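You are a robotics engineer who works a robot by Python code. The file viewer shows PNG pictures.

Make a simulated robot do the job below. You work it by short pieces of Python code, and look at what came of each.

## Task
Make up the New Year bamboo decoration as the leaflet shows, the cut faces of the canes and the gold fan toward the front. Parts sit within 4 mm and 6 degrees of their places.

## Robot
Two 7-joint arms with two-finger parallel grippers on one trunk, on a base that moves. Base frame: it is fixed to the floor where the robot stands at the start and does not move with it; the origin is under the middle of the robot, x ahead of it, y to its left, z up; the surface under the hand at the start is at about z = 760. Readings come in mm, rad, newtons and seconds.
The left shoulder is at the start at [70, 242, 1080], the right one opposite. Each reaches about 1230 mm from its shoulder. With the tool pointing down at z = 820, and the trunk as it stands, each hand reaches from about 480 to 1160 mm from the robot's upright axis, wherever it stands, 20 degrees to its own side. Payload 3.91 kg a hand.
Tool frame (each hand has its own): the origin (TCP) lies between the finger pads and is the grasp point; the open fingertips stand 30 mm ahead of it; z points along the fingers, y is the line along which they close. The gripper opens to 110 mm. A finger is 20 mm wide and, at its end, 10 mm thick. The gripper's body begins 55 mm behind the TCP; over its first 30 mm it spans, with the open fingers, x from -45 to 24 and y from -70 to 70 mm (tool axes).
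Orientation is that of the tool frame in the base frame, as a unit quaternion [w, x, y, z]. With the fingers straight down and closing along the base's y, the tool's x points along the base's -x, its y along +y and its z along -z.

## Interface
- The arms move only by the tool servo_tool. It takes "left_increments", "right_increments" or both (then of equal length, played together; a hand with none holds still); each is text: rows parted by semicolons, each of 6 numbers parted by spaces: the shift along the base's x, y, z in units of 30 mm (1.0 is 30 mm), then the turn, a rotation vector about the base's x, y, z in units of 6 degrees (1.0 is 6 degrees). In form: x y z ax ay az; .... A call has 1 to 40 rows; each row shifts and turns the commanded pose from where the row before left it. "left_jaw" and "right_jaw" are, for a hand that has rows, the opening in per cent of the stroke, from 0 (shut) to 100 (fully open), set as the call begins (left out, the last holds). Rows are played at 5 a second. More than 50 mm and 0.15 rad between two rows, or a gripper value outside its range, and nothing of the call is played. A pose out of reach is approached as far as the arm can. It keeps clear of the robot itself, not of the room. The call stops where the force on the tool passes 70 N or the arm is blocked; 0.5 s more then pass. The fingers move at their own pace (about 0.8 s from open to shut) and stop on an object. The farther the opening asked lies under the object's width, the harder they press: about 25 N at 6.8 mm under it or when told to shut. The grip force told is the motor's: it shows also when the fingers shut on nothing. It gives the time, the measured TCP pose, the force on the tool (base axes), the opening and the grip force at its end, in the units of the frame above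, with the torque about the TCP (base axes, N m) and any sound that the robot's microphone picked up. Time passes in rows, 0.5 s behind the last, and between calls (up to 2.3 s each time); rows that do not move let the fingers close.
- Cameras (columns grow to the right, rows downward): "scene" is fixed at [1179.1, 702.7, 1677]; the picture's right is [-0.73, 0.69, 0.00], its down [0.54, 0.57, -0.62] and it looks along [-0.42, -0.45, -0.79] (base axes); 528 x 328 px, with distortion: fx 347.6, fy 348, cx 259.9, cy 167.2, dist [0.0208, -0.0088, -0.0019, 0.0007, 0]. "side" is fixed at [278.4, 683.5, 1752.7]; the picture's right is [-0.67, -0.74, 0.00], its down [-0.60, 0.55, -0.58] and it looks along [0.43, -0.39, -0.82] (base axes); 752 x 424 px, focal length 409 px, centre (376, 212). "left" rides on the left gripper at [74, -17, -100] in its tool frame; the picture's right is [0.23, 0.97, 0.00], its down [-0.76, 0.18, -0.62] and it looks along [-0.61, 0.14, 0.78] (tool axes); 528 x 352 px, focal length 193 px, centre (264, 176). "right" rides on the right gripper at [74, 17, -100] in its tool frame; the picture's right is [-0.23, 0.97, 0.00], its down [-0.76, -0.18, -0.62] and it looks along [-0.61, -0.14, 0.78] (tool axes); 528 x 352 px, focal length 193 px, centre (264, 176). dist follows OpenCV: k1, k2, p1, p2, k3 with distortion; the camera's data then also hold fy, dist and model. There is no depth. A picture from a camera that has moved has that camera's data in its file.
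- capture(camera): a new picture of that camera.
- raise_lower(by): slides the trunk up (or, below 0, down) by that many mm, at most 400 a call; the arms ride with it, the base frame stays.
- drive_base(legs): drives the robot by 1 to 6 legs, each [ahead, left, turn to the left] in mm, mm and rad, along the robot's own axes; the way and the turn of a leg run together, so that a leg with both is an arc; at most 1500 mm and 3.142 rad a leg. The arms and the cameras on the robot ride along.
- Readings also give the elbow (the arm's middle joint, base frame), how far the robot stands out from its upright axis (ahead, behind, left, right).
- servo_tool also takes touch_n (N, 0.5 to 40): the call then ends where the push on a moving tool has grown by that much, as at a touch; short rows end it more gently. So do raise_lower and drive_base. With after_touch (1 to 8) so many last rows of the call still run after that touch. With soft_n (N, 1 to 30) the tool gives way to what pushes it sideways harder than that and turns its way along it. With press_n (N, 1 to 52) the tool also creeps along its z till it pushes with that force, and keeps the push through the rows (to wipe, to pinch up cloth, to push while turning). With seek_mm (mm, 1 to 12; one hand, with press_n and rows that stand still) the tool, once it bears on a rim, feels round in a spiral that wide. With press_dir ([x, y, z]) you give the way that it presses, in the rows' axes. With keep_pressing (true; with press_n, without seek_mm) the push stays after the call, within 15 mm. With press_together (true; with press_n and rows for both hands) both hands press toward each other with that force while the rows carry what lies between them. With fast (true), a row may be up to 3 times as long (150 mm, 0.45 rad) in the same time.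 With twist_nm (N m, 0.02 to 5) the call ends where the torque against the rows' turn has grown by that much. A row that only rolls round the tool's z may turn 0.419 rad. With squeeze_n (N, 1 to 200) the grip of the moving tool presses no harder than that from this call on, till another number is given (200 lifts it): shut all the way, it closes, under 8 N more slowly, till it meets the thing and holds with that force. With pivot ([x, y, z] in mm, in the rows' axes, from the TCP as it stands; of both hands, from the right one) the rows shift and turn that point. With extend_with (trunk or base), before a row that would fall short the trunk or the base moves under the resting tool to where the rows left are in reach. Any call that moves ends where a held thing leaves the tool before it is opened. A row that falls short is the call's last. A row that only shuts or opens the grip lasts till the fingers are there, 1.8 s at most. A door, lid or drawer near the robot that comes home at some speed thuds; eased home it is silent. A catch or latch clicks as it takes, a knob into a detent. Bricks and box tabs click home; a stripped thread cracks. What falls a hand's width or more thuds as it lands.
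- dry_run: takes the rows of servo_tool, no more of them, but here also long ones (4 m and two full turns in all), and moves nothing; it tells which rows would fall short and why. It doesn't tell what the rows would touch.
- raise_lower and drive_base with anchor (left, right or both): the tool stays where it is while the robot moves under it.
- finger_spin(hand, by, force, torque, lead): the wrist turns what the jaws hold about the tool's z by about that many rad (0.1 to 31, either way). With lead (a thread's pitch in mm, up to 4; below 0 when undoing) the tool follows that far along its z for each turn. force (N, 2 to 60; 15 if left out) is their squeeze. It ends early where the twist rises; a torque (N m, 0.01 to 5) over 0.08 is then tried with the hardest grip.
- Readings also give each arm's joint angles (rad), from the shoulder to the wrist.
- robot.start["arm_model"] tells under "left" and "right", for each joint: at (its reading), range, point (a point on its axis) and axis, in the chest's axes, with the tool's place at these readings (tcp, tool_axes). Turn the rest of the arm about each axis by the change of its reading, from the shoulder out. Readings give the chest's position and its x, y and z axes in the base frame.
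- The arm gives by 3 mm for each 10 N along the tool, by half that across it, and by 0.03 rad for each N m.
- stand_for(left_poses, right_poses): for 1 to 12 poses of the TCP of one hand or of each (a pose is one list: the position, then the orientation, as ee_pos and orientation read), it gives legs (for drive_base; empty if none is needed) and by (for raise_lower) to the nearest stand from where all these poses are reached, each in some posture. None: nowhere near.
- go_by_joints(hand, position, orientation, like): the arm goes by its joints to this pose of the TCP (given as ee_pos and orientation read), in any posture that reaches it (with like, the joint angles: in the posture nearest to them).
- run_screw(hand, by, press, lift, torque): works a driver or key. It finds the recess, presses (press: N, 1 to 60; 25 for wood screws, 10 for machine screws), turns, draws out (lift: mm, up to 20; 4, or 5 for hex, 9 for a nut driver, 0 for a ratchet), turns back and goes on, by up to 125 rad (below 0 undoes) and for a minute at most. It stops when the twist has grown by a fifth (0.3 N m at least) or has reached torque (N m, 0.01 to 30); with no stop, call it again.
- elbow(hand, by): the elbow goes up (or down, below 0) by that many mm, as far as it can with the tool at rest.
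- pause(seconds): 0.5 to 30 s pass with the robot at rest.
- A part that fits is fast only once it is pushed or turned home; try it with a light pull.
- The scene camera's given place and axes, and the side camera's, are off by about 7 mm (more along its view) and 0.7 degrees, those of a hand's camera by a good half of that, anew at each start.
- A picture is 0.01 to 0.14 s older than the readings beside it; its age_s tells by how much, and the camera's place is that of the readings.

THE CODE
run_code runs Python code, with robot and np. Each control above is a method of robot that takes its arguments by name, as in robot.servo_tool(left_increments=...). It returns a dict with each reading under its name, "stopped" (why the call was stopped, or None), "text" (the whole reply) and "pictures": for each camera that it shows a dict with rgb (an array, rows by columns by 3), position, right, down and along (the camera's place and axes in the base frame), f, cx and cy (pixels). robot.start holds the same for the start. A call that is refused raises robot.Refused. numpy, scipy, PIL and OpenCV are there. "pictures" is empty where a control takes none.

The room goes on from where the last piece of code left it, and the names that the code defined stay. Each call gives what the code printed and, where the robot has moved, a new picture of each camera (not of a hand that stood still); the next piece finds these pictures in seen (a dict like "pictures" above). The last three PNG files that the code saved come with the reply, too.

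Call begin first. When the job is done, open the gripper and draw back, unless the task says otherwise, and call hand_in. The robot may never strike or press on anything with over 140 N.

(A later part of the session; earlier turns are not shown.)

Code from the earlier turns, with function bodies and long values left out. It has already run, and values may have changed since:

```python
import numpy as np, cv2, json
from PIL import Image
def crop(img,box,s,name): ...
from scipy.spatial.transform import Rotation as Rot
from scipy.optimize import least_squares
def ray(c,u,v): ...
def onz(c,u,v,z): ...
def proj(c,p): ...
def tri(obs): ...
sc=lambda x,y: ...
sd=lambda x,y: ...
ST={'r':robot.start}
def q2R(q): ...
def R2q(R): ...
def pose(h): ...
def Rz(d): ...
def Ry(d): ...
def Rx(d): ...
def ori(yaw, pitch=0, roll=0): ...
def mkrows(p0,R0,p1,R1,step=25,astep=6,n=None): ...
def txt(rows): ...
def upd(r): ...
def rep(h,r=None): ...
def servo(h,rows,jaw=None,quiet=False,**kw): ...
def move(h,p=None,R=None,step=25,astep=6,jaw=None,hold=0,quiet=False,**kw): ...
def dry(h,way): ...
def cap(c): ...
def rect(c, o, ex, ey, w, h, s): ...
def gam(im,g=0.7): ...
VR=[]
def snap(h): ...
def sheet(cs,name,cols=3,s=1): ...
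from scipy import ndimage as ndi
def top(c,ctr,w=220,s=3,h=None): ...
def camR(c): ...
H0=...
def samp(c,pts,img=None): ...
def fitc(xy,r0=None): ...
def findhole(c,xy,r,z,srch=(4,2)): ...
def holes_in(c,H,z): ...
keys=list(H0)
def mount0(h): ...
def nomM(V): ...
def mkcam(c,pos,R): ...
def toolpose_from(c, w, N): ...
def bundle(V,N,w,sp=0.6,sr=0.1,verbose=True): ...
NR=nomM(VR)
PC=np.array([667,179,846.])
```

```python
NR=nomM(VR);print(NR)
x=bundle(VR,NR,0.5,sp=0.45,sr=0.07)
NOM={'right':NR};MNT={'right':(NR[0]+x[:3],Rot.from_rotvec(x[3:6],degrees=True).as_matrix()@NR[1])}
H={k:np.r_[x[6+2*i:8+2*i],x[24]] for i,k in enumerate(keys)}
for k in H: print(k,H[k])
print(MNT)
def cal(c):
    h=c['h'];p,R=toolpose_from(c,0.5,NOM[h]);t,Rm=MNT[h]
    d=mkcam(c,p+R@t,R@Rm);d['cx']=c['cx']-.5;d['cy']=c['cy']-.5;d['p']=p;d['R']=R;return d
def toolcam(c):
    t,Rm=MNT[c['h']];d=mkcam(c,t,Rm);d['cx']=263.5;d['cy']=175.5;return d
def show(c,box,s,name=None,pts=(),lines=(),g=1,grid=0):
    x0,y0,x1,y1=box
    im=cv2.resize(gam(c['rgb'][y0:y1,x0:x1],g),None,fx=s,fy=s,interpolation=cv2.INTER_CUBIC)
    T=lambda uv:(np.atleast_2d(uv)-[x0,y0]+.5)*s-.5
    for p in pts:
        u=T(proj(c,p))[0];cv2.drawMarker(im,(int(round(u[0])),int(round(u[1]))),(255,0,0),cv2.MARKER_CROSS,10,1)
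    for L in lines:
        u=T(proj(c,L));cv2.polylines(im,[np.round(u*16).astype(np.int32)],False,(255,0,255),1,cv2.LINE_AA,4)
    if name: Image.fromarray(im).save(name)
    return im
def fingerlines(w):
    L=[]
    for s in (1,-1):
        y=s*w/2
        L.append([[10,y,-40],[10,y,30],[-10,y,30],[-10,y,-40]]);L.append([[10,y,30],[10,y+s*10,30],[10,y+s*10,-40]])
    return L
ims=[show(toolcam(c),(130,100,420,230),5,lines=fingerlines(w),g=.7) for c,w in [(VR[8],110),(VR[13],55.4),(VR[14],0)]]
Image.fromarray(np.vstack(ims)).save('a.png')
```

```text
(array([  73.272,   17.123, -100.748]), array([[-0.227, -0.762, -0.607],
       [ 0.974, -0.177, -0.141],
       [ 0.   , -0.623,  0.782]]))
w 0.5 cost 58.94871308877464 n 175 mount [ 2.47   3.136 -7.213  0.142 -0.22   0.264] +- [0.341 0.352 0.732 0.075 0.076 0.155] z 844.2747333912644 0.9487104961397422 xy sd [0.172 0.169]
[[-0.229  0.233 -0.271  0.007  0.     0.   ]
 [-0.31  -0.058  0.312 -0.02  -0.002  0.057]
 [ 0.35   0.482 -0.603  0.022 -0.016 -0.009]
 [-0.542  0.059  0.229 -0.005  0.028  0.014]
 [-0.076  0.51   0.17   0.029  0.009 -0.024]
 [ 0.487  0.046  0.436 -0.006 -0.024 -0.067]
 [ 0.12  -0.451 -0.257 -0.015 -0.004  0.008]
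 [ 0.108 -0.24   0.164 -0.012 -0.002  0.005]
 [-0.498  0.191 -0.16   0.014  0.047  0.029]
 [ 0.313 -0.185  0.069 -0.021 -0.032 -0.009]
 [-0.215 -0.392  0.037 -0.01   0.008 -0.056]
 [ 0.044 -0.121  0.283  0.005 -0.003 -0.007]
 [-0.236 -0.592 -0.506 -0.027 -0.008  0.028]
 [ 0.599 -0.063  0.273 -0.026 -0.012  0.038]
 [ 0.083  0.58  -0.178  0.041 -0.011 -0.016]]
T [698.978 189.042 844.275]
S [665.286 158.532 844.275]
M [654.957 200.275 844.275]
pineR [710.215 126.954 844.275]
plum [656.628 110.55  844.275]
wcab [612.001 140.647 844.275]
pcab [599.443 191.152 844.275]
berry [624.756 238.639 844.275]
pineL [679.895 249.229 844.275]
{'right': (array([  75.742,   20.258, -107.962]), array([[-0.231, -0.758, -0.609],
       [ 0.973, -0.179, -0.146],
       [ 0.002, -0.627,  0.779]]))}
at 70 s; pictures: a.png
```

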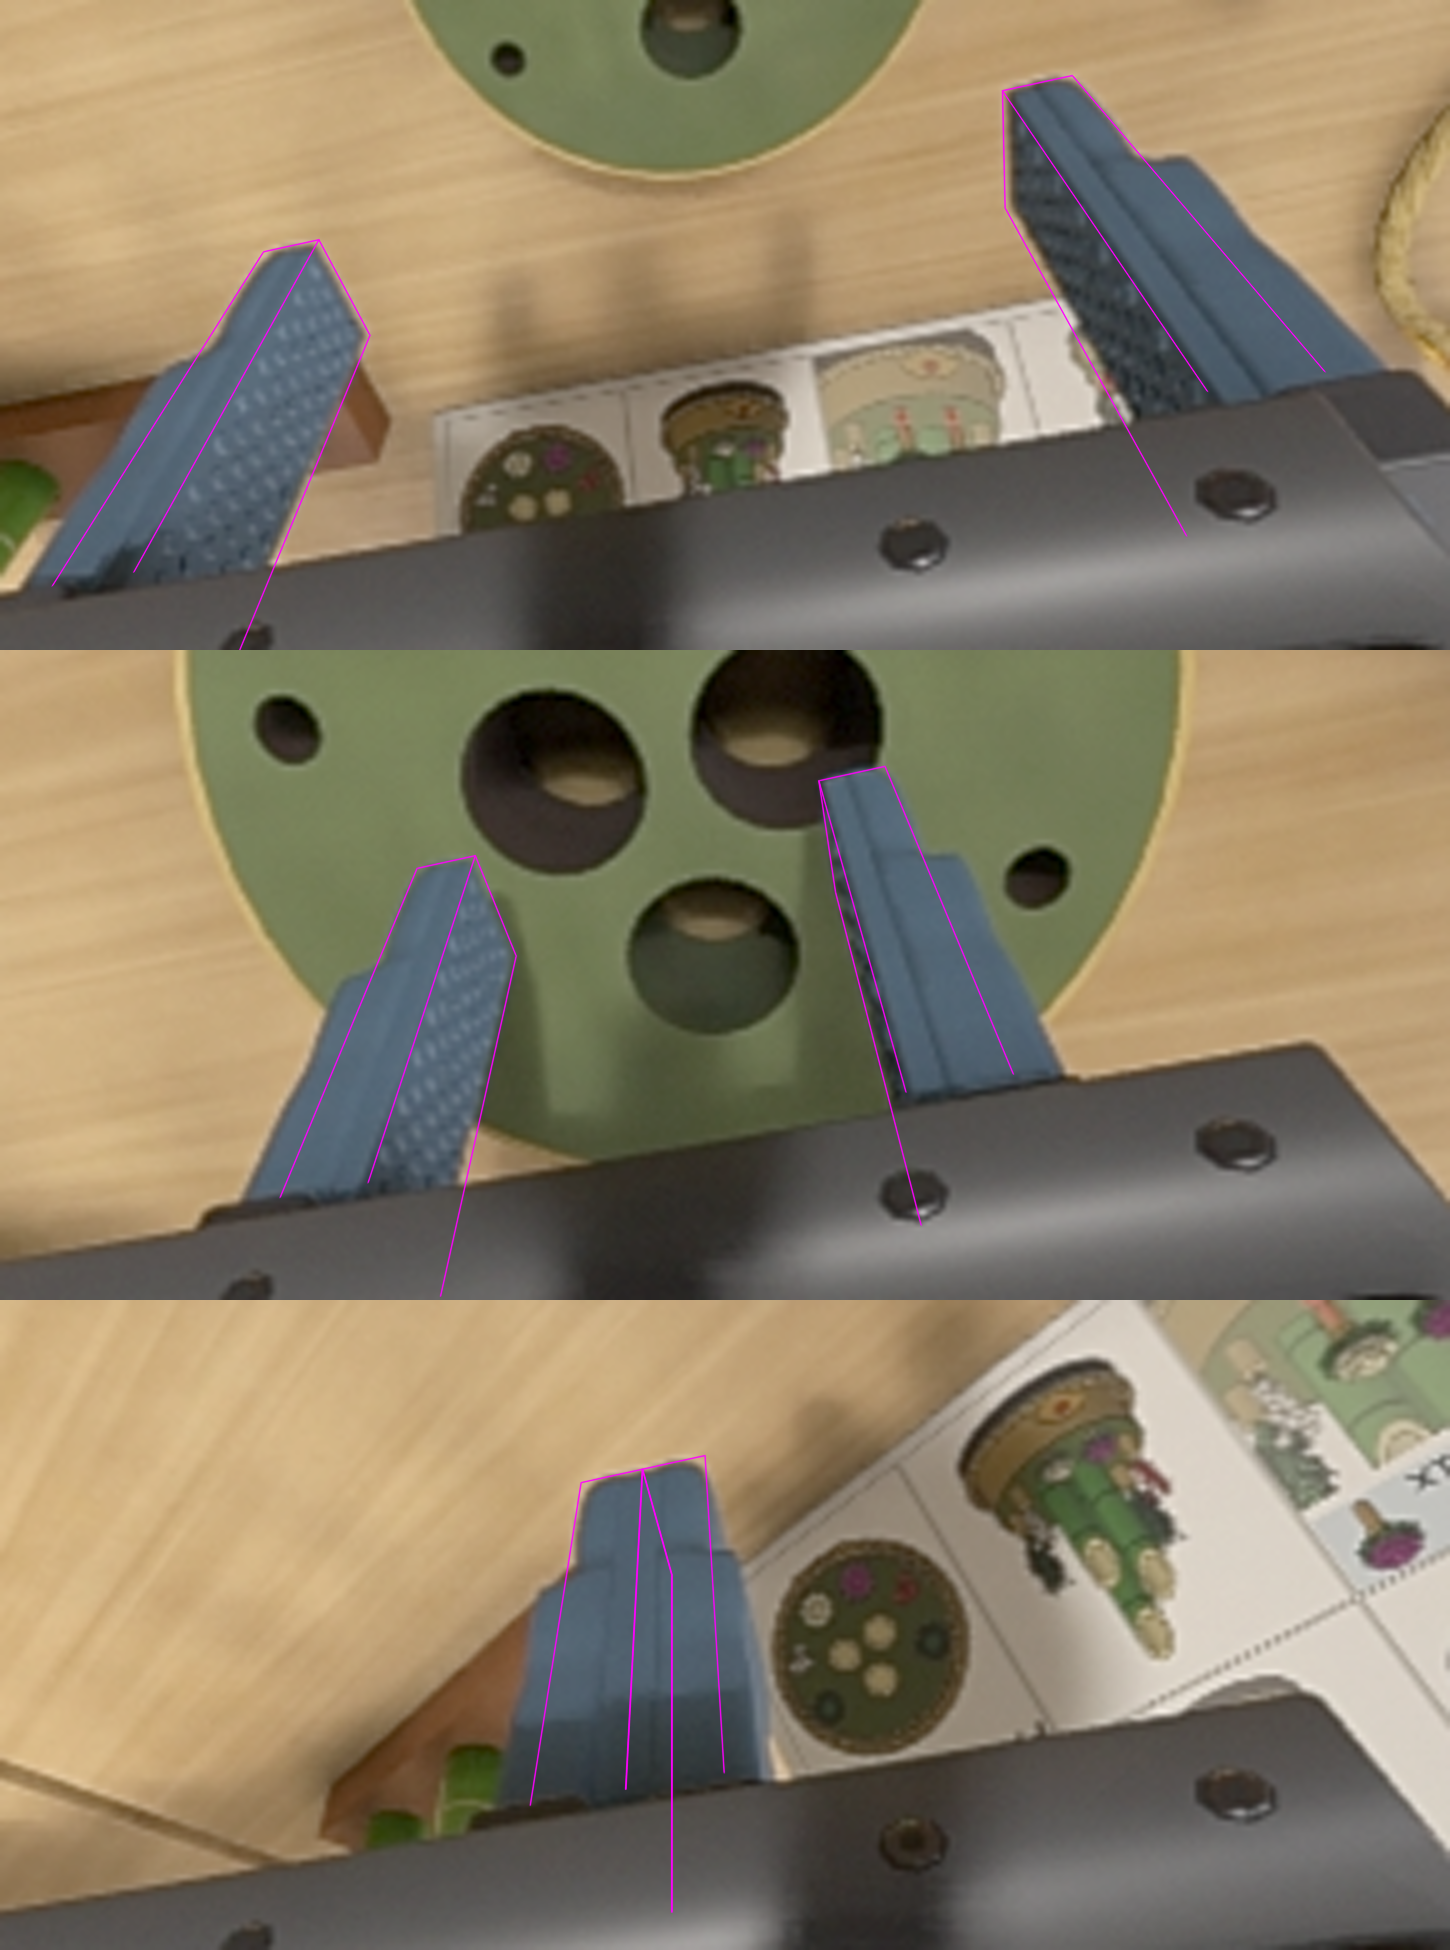

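```python
VC=[]
CC=np.array([938,-80,900.])
def go(h,p,R,jaw=None,**kw):
    r=move(h,p,R,hold=3,jaw=jaw,quiet=True,**kw)
    c=cal(snap(h)) if h in MNT else snap(h)
    c['w']=ST['r'][h+'_width']
    print(h,np.array(ST['r'][h+'_ee_pos']),'err',np.round(pose(h)[0]-p,1),'F',ST['r'][h+'_force'],r['stopped'],np.round(ST['r'][h+'_joint angles'],2))
    return c
way=[([760,-110,1000],ori(14,35)),([800,-110,930],ori(14,25)),([820,-110,1080],ori(14,30)),([860,-90,1150],ori(14,0)),([945,-80,1140],ori(14,0)),([940,-80,1140],ori(-76,0)),([935,-80,1140],ori(-166,0))]
dry('right',way)
for p,R in way: VC.append(go('right',p,R,jaw=100))
sheet([gam(c['rgb'][::-1,::-1],.8) for c in VC],'a.png')
```

```text
every row is in reach
right [ 760.3 -108.9  999. ] err [ 0.3  1.1 -1. ] F [0.4, 0.6, -0.3] None [ 1.77  0.8  -1.65  2.09 -1.98  1.25 -2.01]
right [ 797.6 -109.1  930.4] err [-2.4  0.9  0.4] F [-0.5, -0.3, -0.1] None [ 1.7   0.74 -1.68  1.94 -1.87  1.26 -2.13]
right [ 821.3 -111.1 1080.4] err [ 1.3 -1.1  0.4] F [0.1, 0.2, -0.1] None [ 1.82  0.73 -1.57  1.87 -1.77  1.35 -2.2 ]
right [ 858.9  -89.2 1150.9] err [-1.1  0.8  0.9] F [-0.4, -0.1, -0.2] None [ 1.88  0.5  -1.54  1.43 -1.33  1.76 -2.43]
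right [ 944.6  -80.1 1138.5] err [-0.4 -0.1 -1.5] F [-0.3, 0.1, -0.5] None [ 1.85  0.38 -1.56  1.16 -1.39  1.77 -2.59]
right [ 940.9  -80.  1142.1] err [0.9 0.  2.1] F [-0.4, -0.3, -0.5] None [ 1.88  0.39 -1.63  1.17 -1.33  1.73 -1.02]
right [ 933.8  -82.3 1139.2] err [-1.2 -2.3 -0.8] F [-0.6, 0.7, 0.6] None [ 1.95  0.39 -1.74  1.19 -1.24  1.67  0.55]
at 92 s; pictures: scene, right, side, a.png
```

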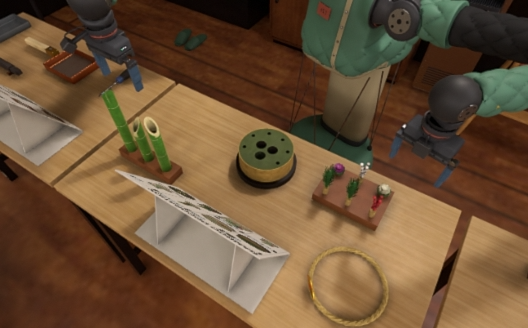

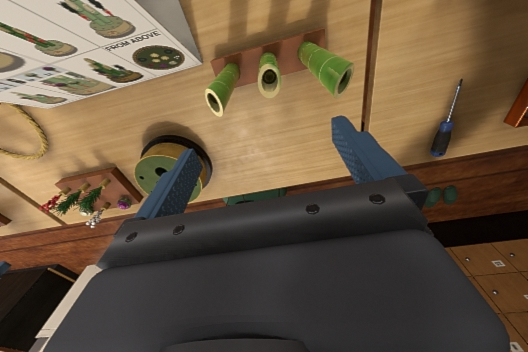

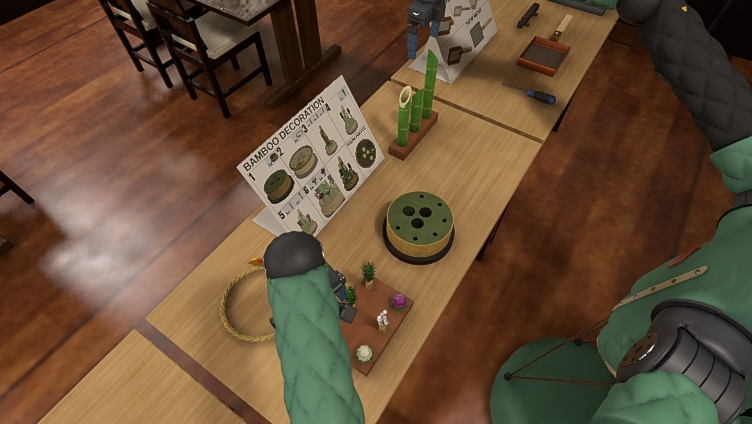

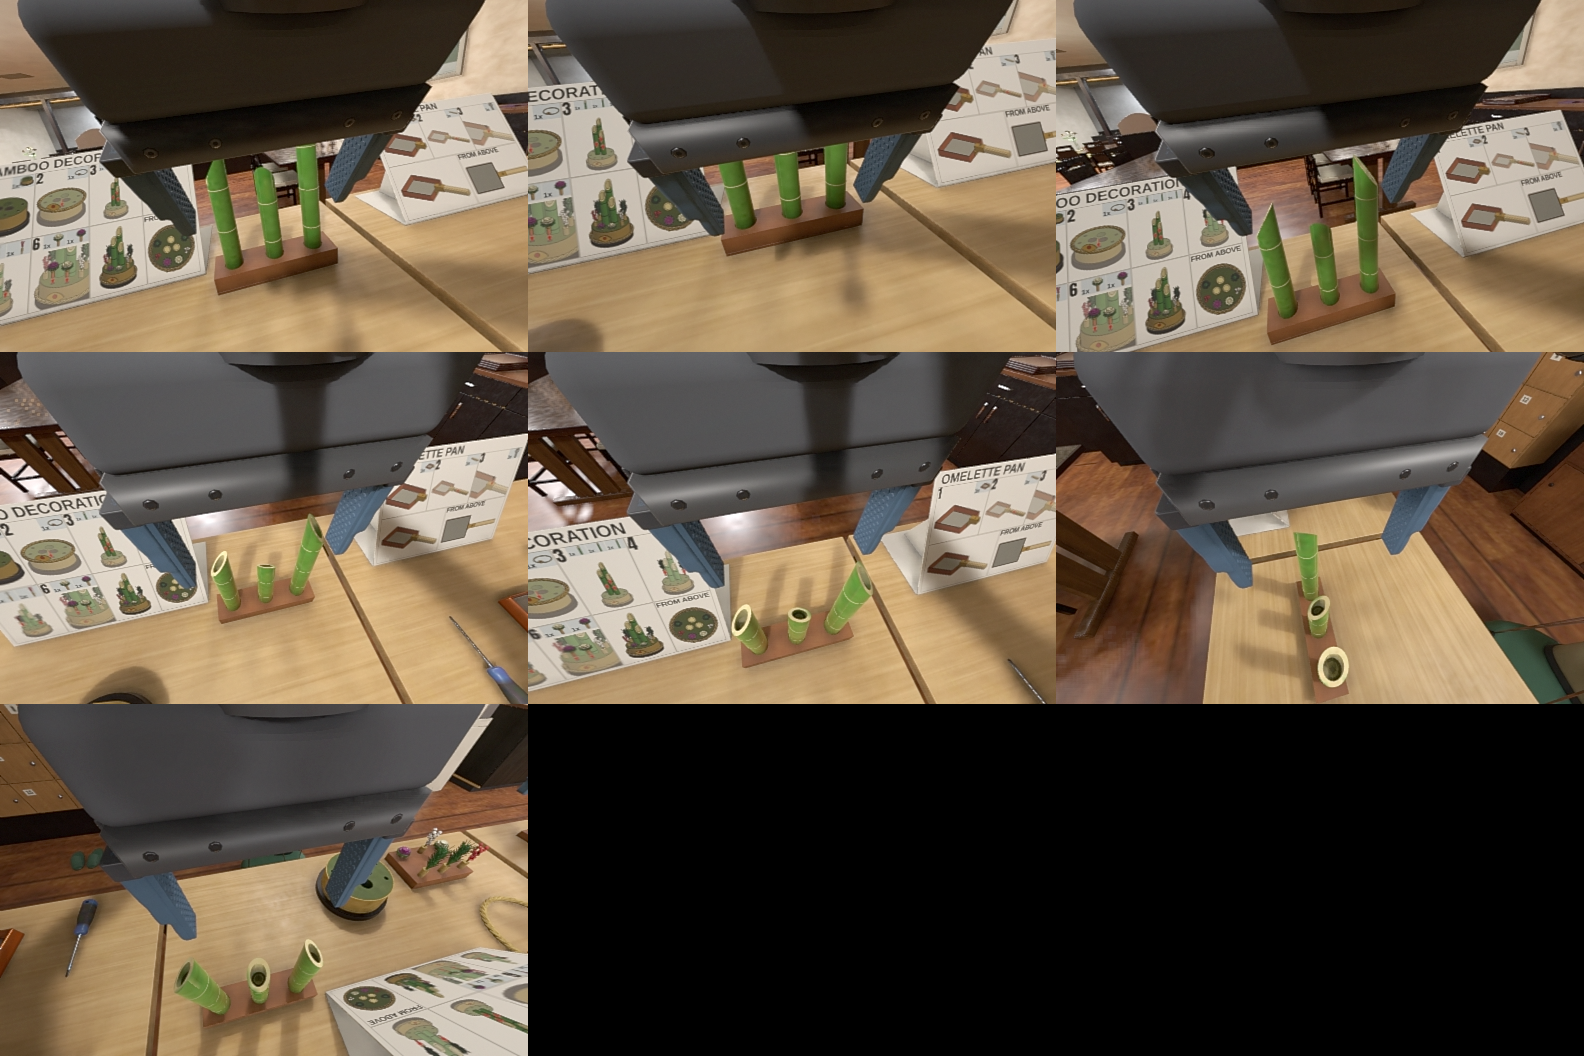

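```python
VL=[]
way=[]
for yaw,pit,z,off in [(0,0,1040,0),(14,0,900,10),(-60,0,900,10),(-130,0,920,10),(-60,-20,930,-10),(14,12,1000,20),(80,0,905,10),(130,0,930,10),(80,0,1060,0)]:
    p=PC+Rz(yaw)@np.array([off,0,0]);p[2]=z;way.append((p,ori(yaw,pit)))
dry('left',way[:5])
```

```text
every row is in reach
at 92 s; pictures: scene, side
```

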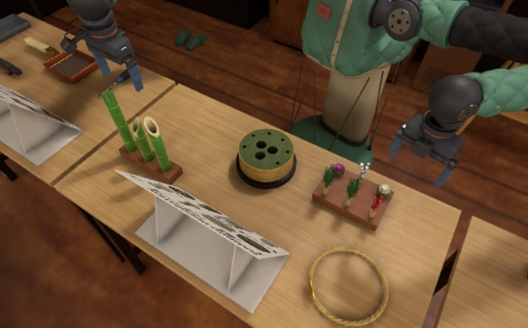

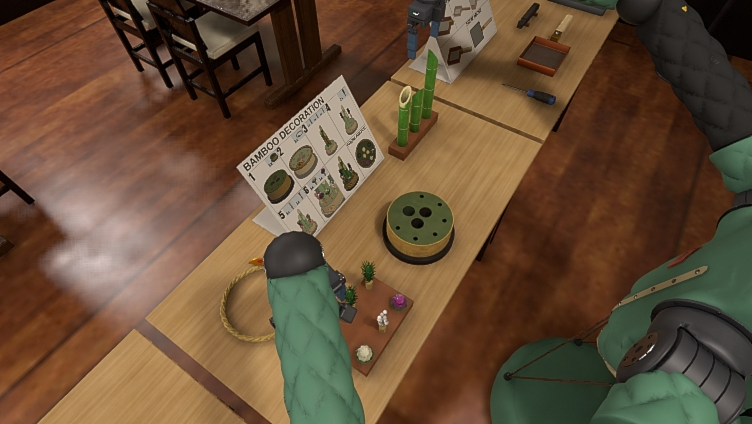

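```python
for p,R in way:
    c=go('left',p,R);VL.append(c)
    c['holes']=holes_in(c,H,844.3);print(list(c['holes']),ST['r']['left_elbow'])
sheet(VL,'a.png')
```

```text
left [ 663.3  178.  1041.4] err [-3.7 -1.   1.4] F [-0.8, 0.1, -0.9] None [-0.74  2.44  0.86  2.05  2.07 -1.24  1.04]
['T', 'S', 'M', 'pineR', 'plum', 'wcab', 'pcab', 'berry', 'pineL'] [376.2, 573.3, 1381.4]
left [677.2 183.5 898.6] err [ 0.5  2.1 -1.4] F [-0.4, 0.2, -0.2] None [-0.89  2.48  0.74  2.06  1.92 -1.03  1.33]
['plum', 'pcab', 'berry'] [432.3, 555.2, 1335.1]
left [671.1 168.9 901.4] err [-0.9 -1.4  1.4] F [0.3, 0.4, 0.4] None [-0.98  2.44  0.88  2.07  1.84 -1.13  0.11]
['pineR', 'plum', 'pcab', 'pineL'] [440.7, 569.6, 1302.2]
left [661.3 170.6 920.7] err [ 0.7 -0.7  0.7] F [0.1, -0.6, -0.9] None [-1.    2.4   0.95  2.09  1.84 -1.2  -1.11]
['pcab'] [432.0, 588.3, 1289.4]
left [662.1 187.6 930.4] err [ 0.1 -0.1  0.4] F [-1.3, 0.6, 0.0] None [-0.93  2.55  0.85  2.    1.97 -1.43  0.07]
['T', 'S', 'M', 'plum', 'wcab', 'berry', 'pineL'] [458.0, 521.0, 1338.1]
left [686.7 185.4 999.3] err [ 0.3  1.6 -0.7] F [-0.1, -0.3, 0.5] None [-0.76  2.44  0.82  2.1   1.8  -1.12  1.42]
['pineR', 'berry', 'pineL'] [385.8, 570.4, 1373.9]
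left [667.9 187.9 904.6] err [-0.8 -0.9 -0.4] F [-1.0, 0.0, 0.6] None [-0.88  2.46  0.76  2.08  1.91 -1.06  2.49]
['M', 'pineR', 'plum', 'wcab', 'pcab', 'berry', 'pineL'] [424.6, 564.0, 1336.7]
left [663.8 187.1 924.2] err [ 3.2  0.4 -5.8] F [-0.3, -0.6, -0.4] None [-0.75  2.56  0.62  2.09  2.04 -0.95  3.03]
['M', 'plum', 'wcab', 'pcab', 'berry', 'pineL'] [409.4, 522.5, 1394.2]
left [ 667.3  180.8 1057.5] err [ 0.3  1.8 -2.5] F [-0.2, 0.0, -0.2] None [-0.7   2.44  0.85  2.03  2.12 -1.24  2.4 ]
['T', 'S', 'M', 'pineR', 'plum', 'wcab', 'pcab', 'berry', 'pineL'] [367.3, 569.6, 1393.1]
at 124 s; pictures: scene, left, side, a.png
```

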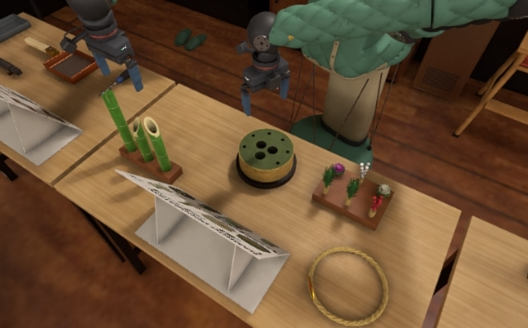

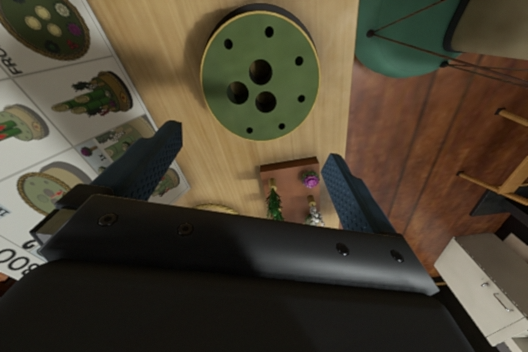

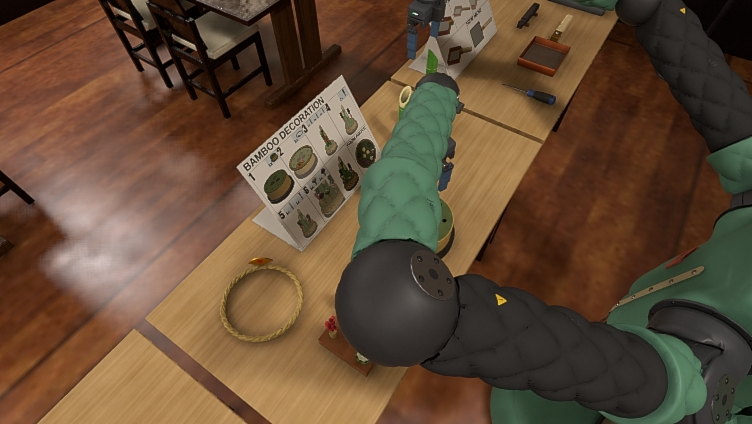

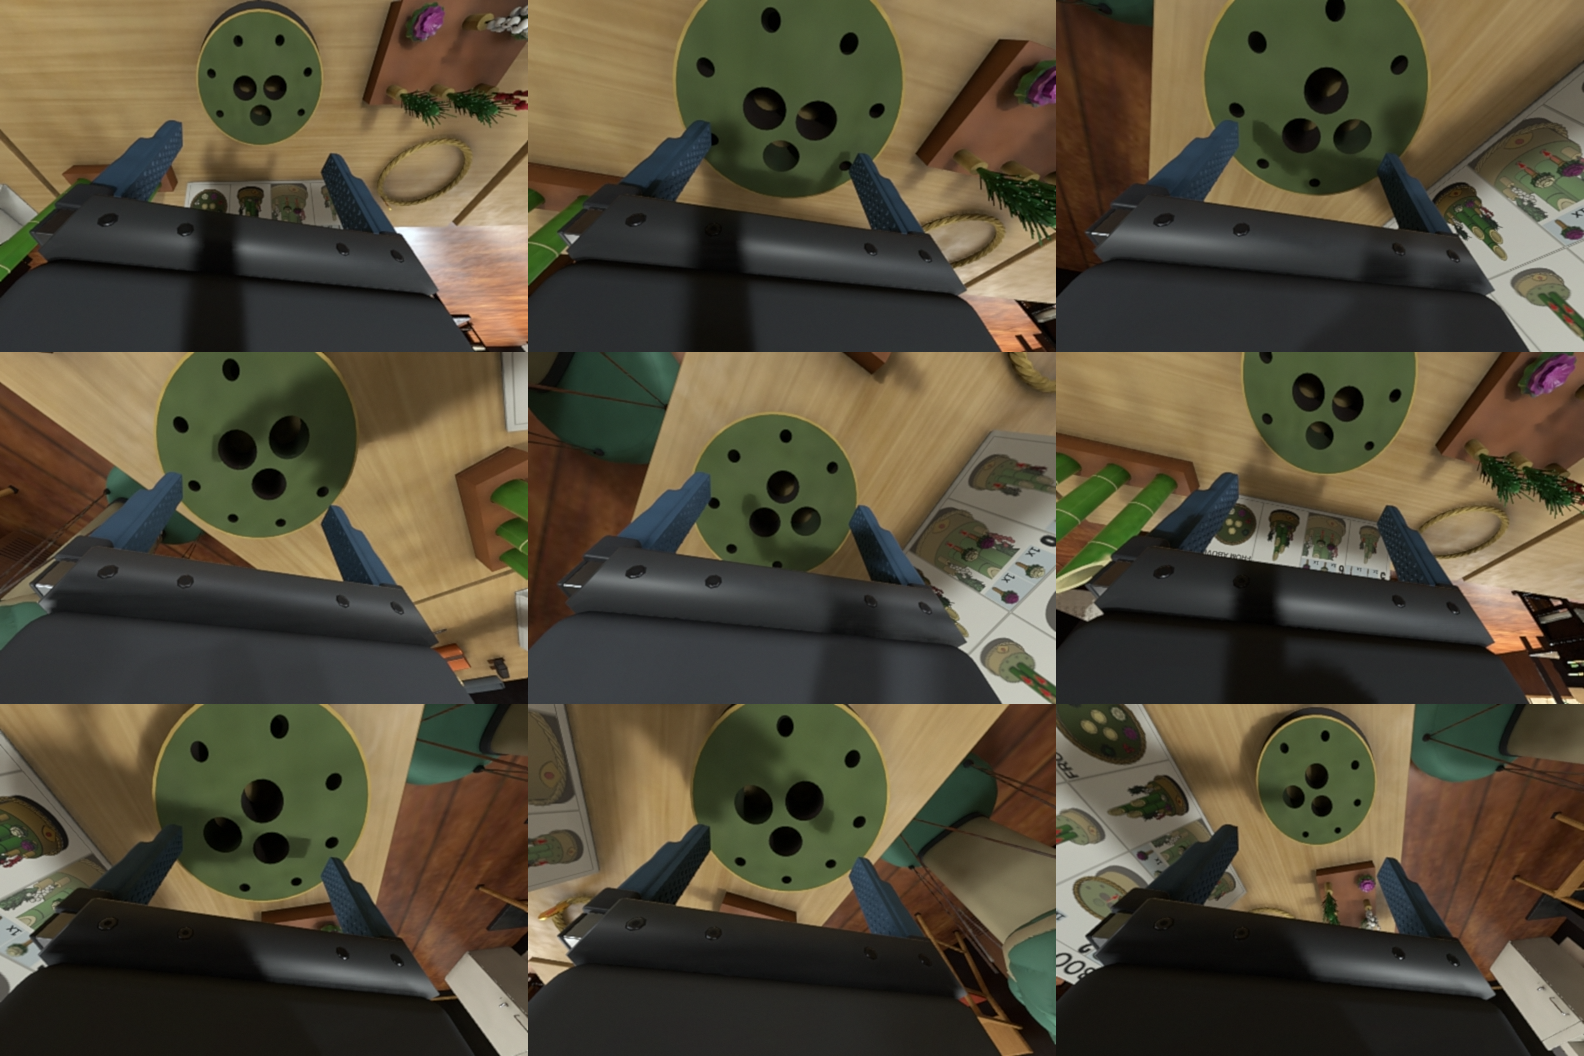

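```python
NOM['left']=nomM(VL)
def holes_in(c,H,z,tol=1.0,srch=(4,2)):
    o={}
    for k,xy in H.items():
        r0=17 if k in 'TSM' else 6
        f=findhole(c,xy[:2],r0,z,srch)
        if f is None: continue
        q,res,n=f
        if res<0.3 and n>=40 and abs(q[2]-r0)<tol: o[k]=(proj(c,[q[0],q[1],z]),q)
    return o
def bundle2(V,sp=0.45,sr=0.07):
    n=len(V);TP=[toolpose_from(c,.5,NOM[c['h']]) for c in V]
    def mnt(x,h):
        o=0 if h=='right' else 6
        return NOM[h][0]+x[o:o+3],Rot.from_rotvec(x[o+3:o+6],degrees=True).as_matrix()@NOM[h][1]
    def f(x):
        res=[]
        for i,c in enumerate(V):
            t,R=mnt(x,c['h']);e=x[31+6*i:37+6*i];p,Rt=TP[i];Rt=Rot.from_rotvec(e[3:],degrees=True).as_matrix()@Rt
            d=mkcam(c,p+e[:3]+Rt@t,Rt@R);d['cx']=263.5;d['cy']=175.5
            for k,(uv,q) in c['holes'].items():
                j=keys.index(k);res+=list((proj(d,[x[12+2*j],x[13+2*j],x[30]])-uv)/0.12)
        e=x[31:].reshape(n,6)
        return np.r_[res,(e[:,:3]/sp).ravel(),(e[:,3:]/sr).ravel(),x[:3]/4,x[3:6]/0.4,x[6:9]/4,x[9:12]/.4]
    x0=np.r_[np.zeros(12),np.array([H[k][:2] for k in keys]).ravel(),845,np.zeros(6*n)]
    s=least_squares(f,x0,loss='soft_l1',f_scale=2);x=s.x
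    cov=np.sqrt(np.diag(np.linalg.inv(s.jac.T@s.jac)))
    print('cost',2*s.cost,'n',len(s.fun)-len(x),'\nmountR',x[:6],'+-',cov[:6],'\nmountL',x[6:12],'+-',cov[6:12],'z',x[30],cov[30])
    for h in ('right','left'): MNT[h]=mnt(x,h)
    for j,k in enumerate(keys): H[k]=np.r_[x[12+2*j:14+2*j],x[30]]
    return x
x=bundle2(VR+VL)
for c in VR+VL: c['holes']=holes_in(cal(c),H,H['T'][2])
print([len(c['holes']) for c in VR+VL])
x=bundle2(VR+VL)
print(x[31:].reshape(-1,6)[15:])
for k in H: print(k,H[k],np.mean([c['holes'][k][1][2] for c in VR+VL if k in c['holes']]))
print(MNT)
q,res=fitc(np.array([H[k][:2] for k in keys[3:]]));print(q,res)
fr=np.array([H['T']-(H['S']+H['M'])/2,Rz(-90)@(H['pineL']-H['pineR']),Rz(-90)@(H['berry']-H['plum']),Rz(-90)@(H['pcab']-H['wcab'])])
print(np.degrees(np.arctan2(fr[:,1],fr[:,0])))
ims=[show(toolcam(VL[0]),(110,100,400,230),5,lines=fingerlines(110),g=.6)]
Image.fromarray(np.vstack(ims)).save('a.png')
```

```text
cost 176.0113420746904 n 273 
mountR [ 2.584  3.302 -6.908  0.168 -0.233  0.334] +- [0.297 0.323 0.673 0.064 0.063 0.147] 
mountL [ 0.785  3.445  1.331 -0.407  0.349 -0.103] +- [0.35  0.407 0.69  0.087 0.076 0.149] z 843.684964191809 0.7913528970379722
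[8, 9, 8, 9, 9, 5, 6, 2, 9, 9, 7, 8, 7, 8, 2, 9, 6, 8, 8, 7, 6, 8, 9, 9]
cost 90.87782567606013 n 333 
mountR [ 2.595  3.485 -7.155  0.212 -0.226  0.358] +- [0.279 0.299 0.661 0.058 0.058 0.143] 
mountL [ 0.61   3.182  1.543 -0.521  0.399 -0.128] +- [0.298 0.347 0.68  0.068 0.062 0.144] z 843.8404696377838 0.7859136514261525
[[-0.198 -0.196 -0.242 -0.019  0.018  0.001]
 [ 0.318 -0.168  0.414 -0.009  0.003 -0.019]
 [ 0.195  0.181  0.379  0.024 -0.023 -0.012]
 [ 0.425  0.022 -0.447  0.026 -0.018  0.027]
 [ 0.045  0.379 -0.14   0.01   0.004  0.007]
 [ 0.777  0.384 -0.091  0.013 -0.043  0.007]
 [ 0.431 -0.139  0.752  0.001 -0.003  0.017]
 [ 0.261 -0.1   -0.704  0.002 -0.     0.005]
 [-0.09   0.137  0.327  0.021  0.009 -0.03 ]]
T [698.847 188.952 843.84 ] 17.12111687339393
S [665.052 158.456 843.84 ] 17.073995256683972
M [654.743 200.275 843.84 ] 17.069186587045337
pineR [710.035 126.765 843.84 ] 5.938137555170707
plum [656.287 110.417 843.84 ] 5.9247536339412346
wcab [611.648 140.646 843.84 ] 5.921436308976415
pcab [599.135 191.245 843.84 ] 5.93115532785379
berry [624.574 238.785 843.84 ] 5.86385796450887
pineL [679.809 249.284 843.84 ] 5.841552606085933
{'right': (array([  75.867,   20.608, -107.903]), array([[-0.233, -0.758, -0.609],
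       [ 0.973, -0.18 , -0.148],
       [ 0.003, -0.627,  0.779]])), 'left': (array([ 74.873, -14.149, -98.29 ]), array([[ 0.23 , -0.765, -0.601],
       [ 0.973,  0.174,  0.151],
       [-0.011, -0.62 ,  0.785]]))}
[667.484 181.26   69.245] [0.105 2.478 0.2   0.17  2.521 0.114]
[13.828 13.858 13.877 13.891]
at 124 s; pictures: a.png
```

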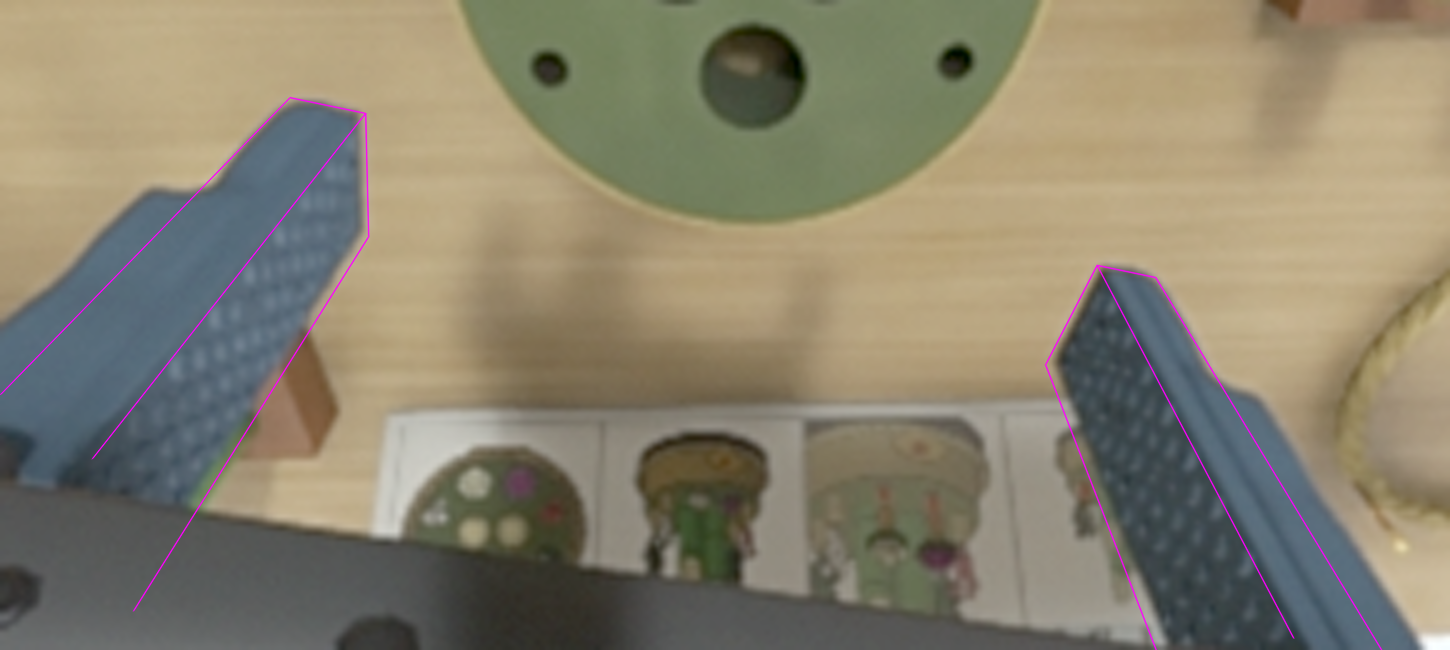

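```python
YAW=13.86
VS=[];VG=[]
way=[([570,460,1030],ori(14,0)),([500,440,930],ori(14,10)),([560,340,980],ori(80,10)),([560,560,980],ori(-76,10)),([660,490,980],ori(-150,10))]
for p,R in way: VS.append(go('left',np.array(p,float),R))
way=[([780,625,930],ori(-150,0)),([780,625,900],ori(-76,0)),([780,625,880],ori(14,0)),([780,625,900],ori(80,0))]
for p,R in way: VG.append(go('left',np.array(p,float),R))
sheet([gam(c['rgb'][::-1,::-1],.8) for c in VS+VG],'a.png')
```

```text
left [ 568.8  461.4 1030.4] err [-1.2  1.4  0.4] F [0.8, 0.3, -0.2] None [-0.53  1.78  0.75  2.17  1.83 -1.63  0.97]
left [500.6 436.6 932. ] err [ 0.6 -3.4  2. ] F [-0.6, 0.1, 0.0] None [-0.54  1.58  0.66  2.43  1.5  -1.56  1.11]
left [560.2 341.2 978.2] err [ 0.2  1.2 -1.8] F [-0.4, -0.3, 0.2] None [-0.69  2.06  0.77  2.31  1.74 -1.48  2.46]
left [560.9 560.6 980.5] err [0.9 0.6 0.5] F [0.1, 0.6, 0.3] None [-0.5   1.52  0.72  2.07  1.77 -1.66 -0.83]
left [658.9 491.3 981.2] err [-1.1  1.3  1.2] F [-0.4, 0.9, 0.6] None [-0.77  1.92  0.79  1.9   1.95 -1.55 -2.06]
left [781.  623.3 931.4] err [ 1.  -1.7  1.4] F [0.1, -0.4, 0.2] None [-0.87  2.03  0.7   1.55  1.86 -1.36 -2.34]
left [779.6 624.7 897.7] err [-0.4 -0.3 -2.3] F [-0.2, 0.5, 0.6] None [-0.84  2.07  0.56  1.55  1.91 -1.25 -1.08]
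left [778.6 626.  880. ] err [-1.4  1.   0. ] F [0.0, 0.1, -0.4] None [-0.79  2.14  0.41  1.56  2.   -1.14  0.47]
left [781.2 623.  899.8] err [ 1.2 -2.  -0.2] F [1.0, 0.7, 0.5] None [-0.71  2.23  0.26  1.55  2.12 -1.08  1.57]
at 159 s; pictures: scene, left, side, a.png
```

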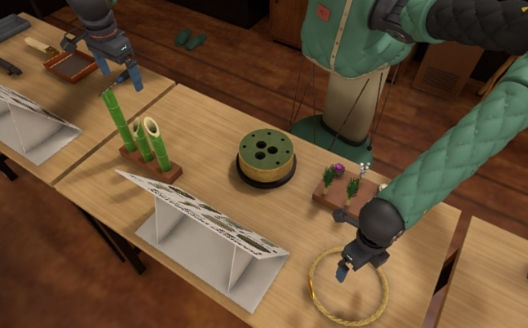

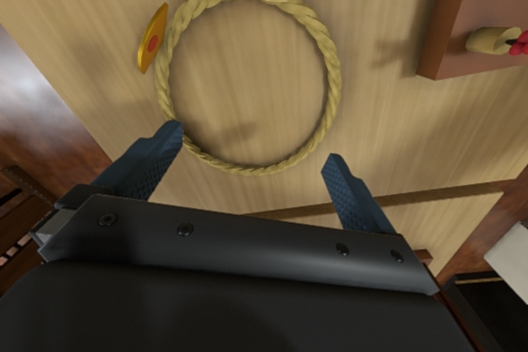

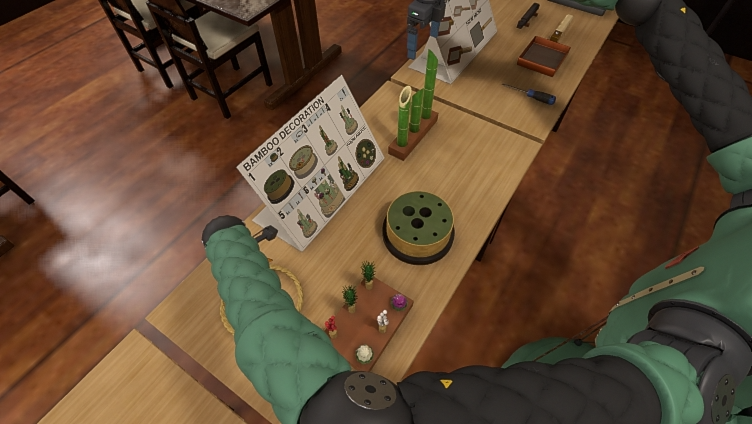

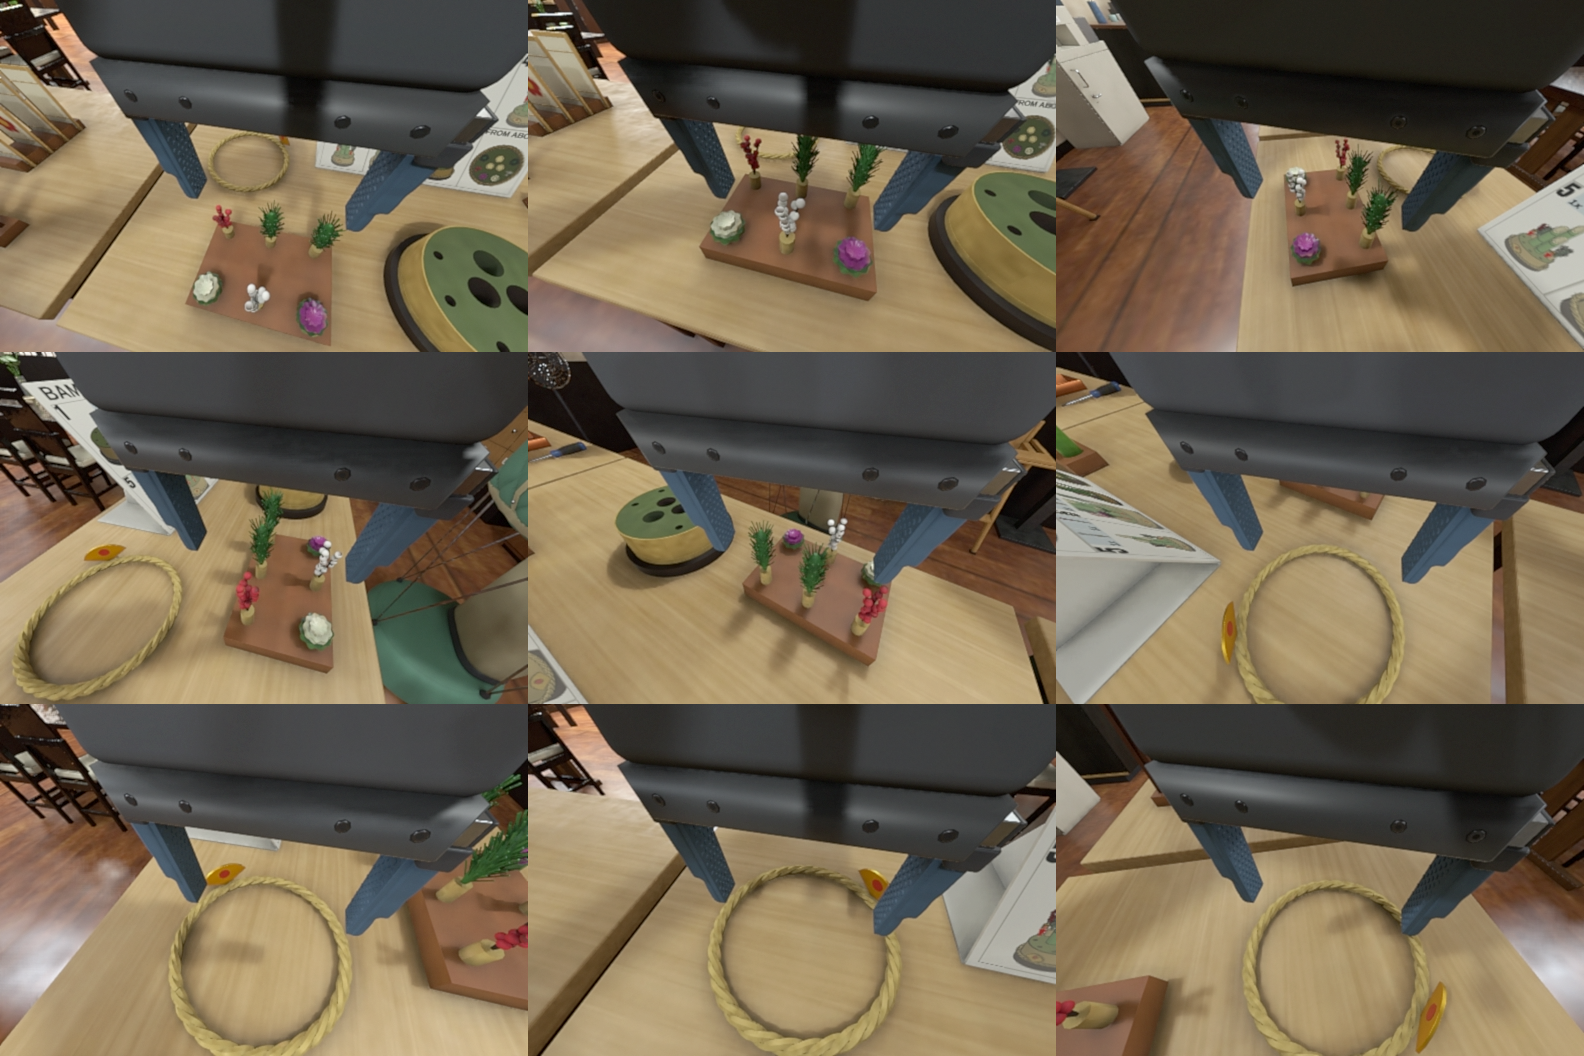

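```python
VRc=[cal(c) for c in VR];VLc=[cal(c) for c in VL]
# pot rim
def rimfit(c,ctr,z,r0,dr=4):
    th=np.linspace(0,2*np.pi,120,endpoint=False);rr=np.arange(r0-dr,r0+dr,.1)
    pts=np.stack([ctr[0]+np.outer(np.cos(th),rr),ctr[1]+np.outer(np.sin(th),rr),np.full((120,len(rr)),z)],-1)
    return th,rr,samp(c,pts)
PZ=H['T'][2]
im=[]
for c in [VRc[i] for i in (0,3,4,10,11,12)]:
    th,rr,v=rimfit(c,[667.5,181.3],PZ,88,6)
    im.append(np.nan_to_num(v).astype(np.uint8).transpose(1,0,2))
Image.fromarray(np.vstack(im)).resize((960,1440)).save('b.png')
RC=np.array([785,625,767.])
sheet([gam(top(c,RC,280,2.5),.8) for c in VG],'a.png',cols=2)
```

```text
at 159 s; pictures: b.png, a.png
```

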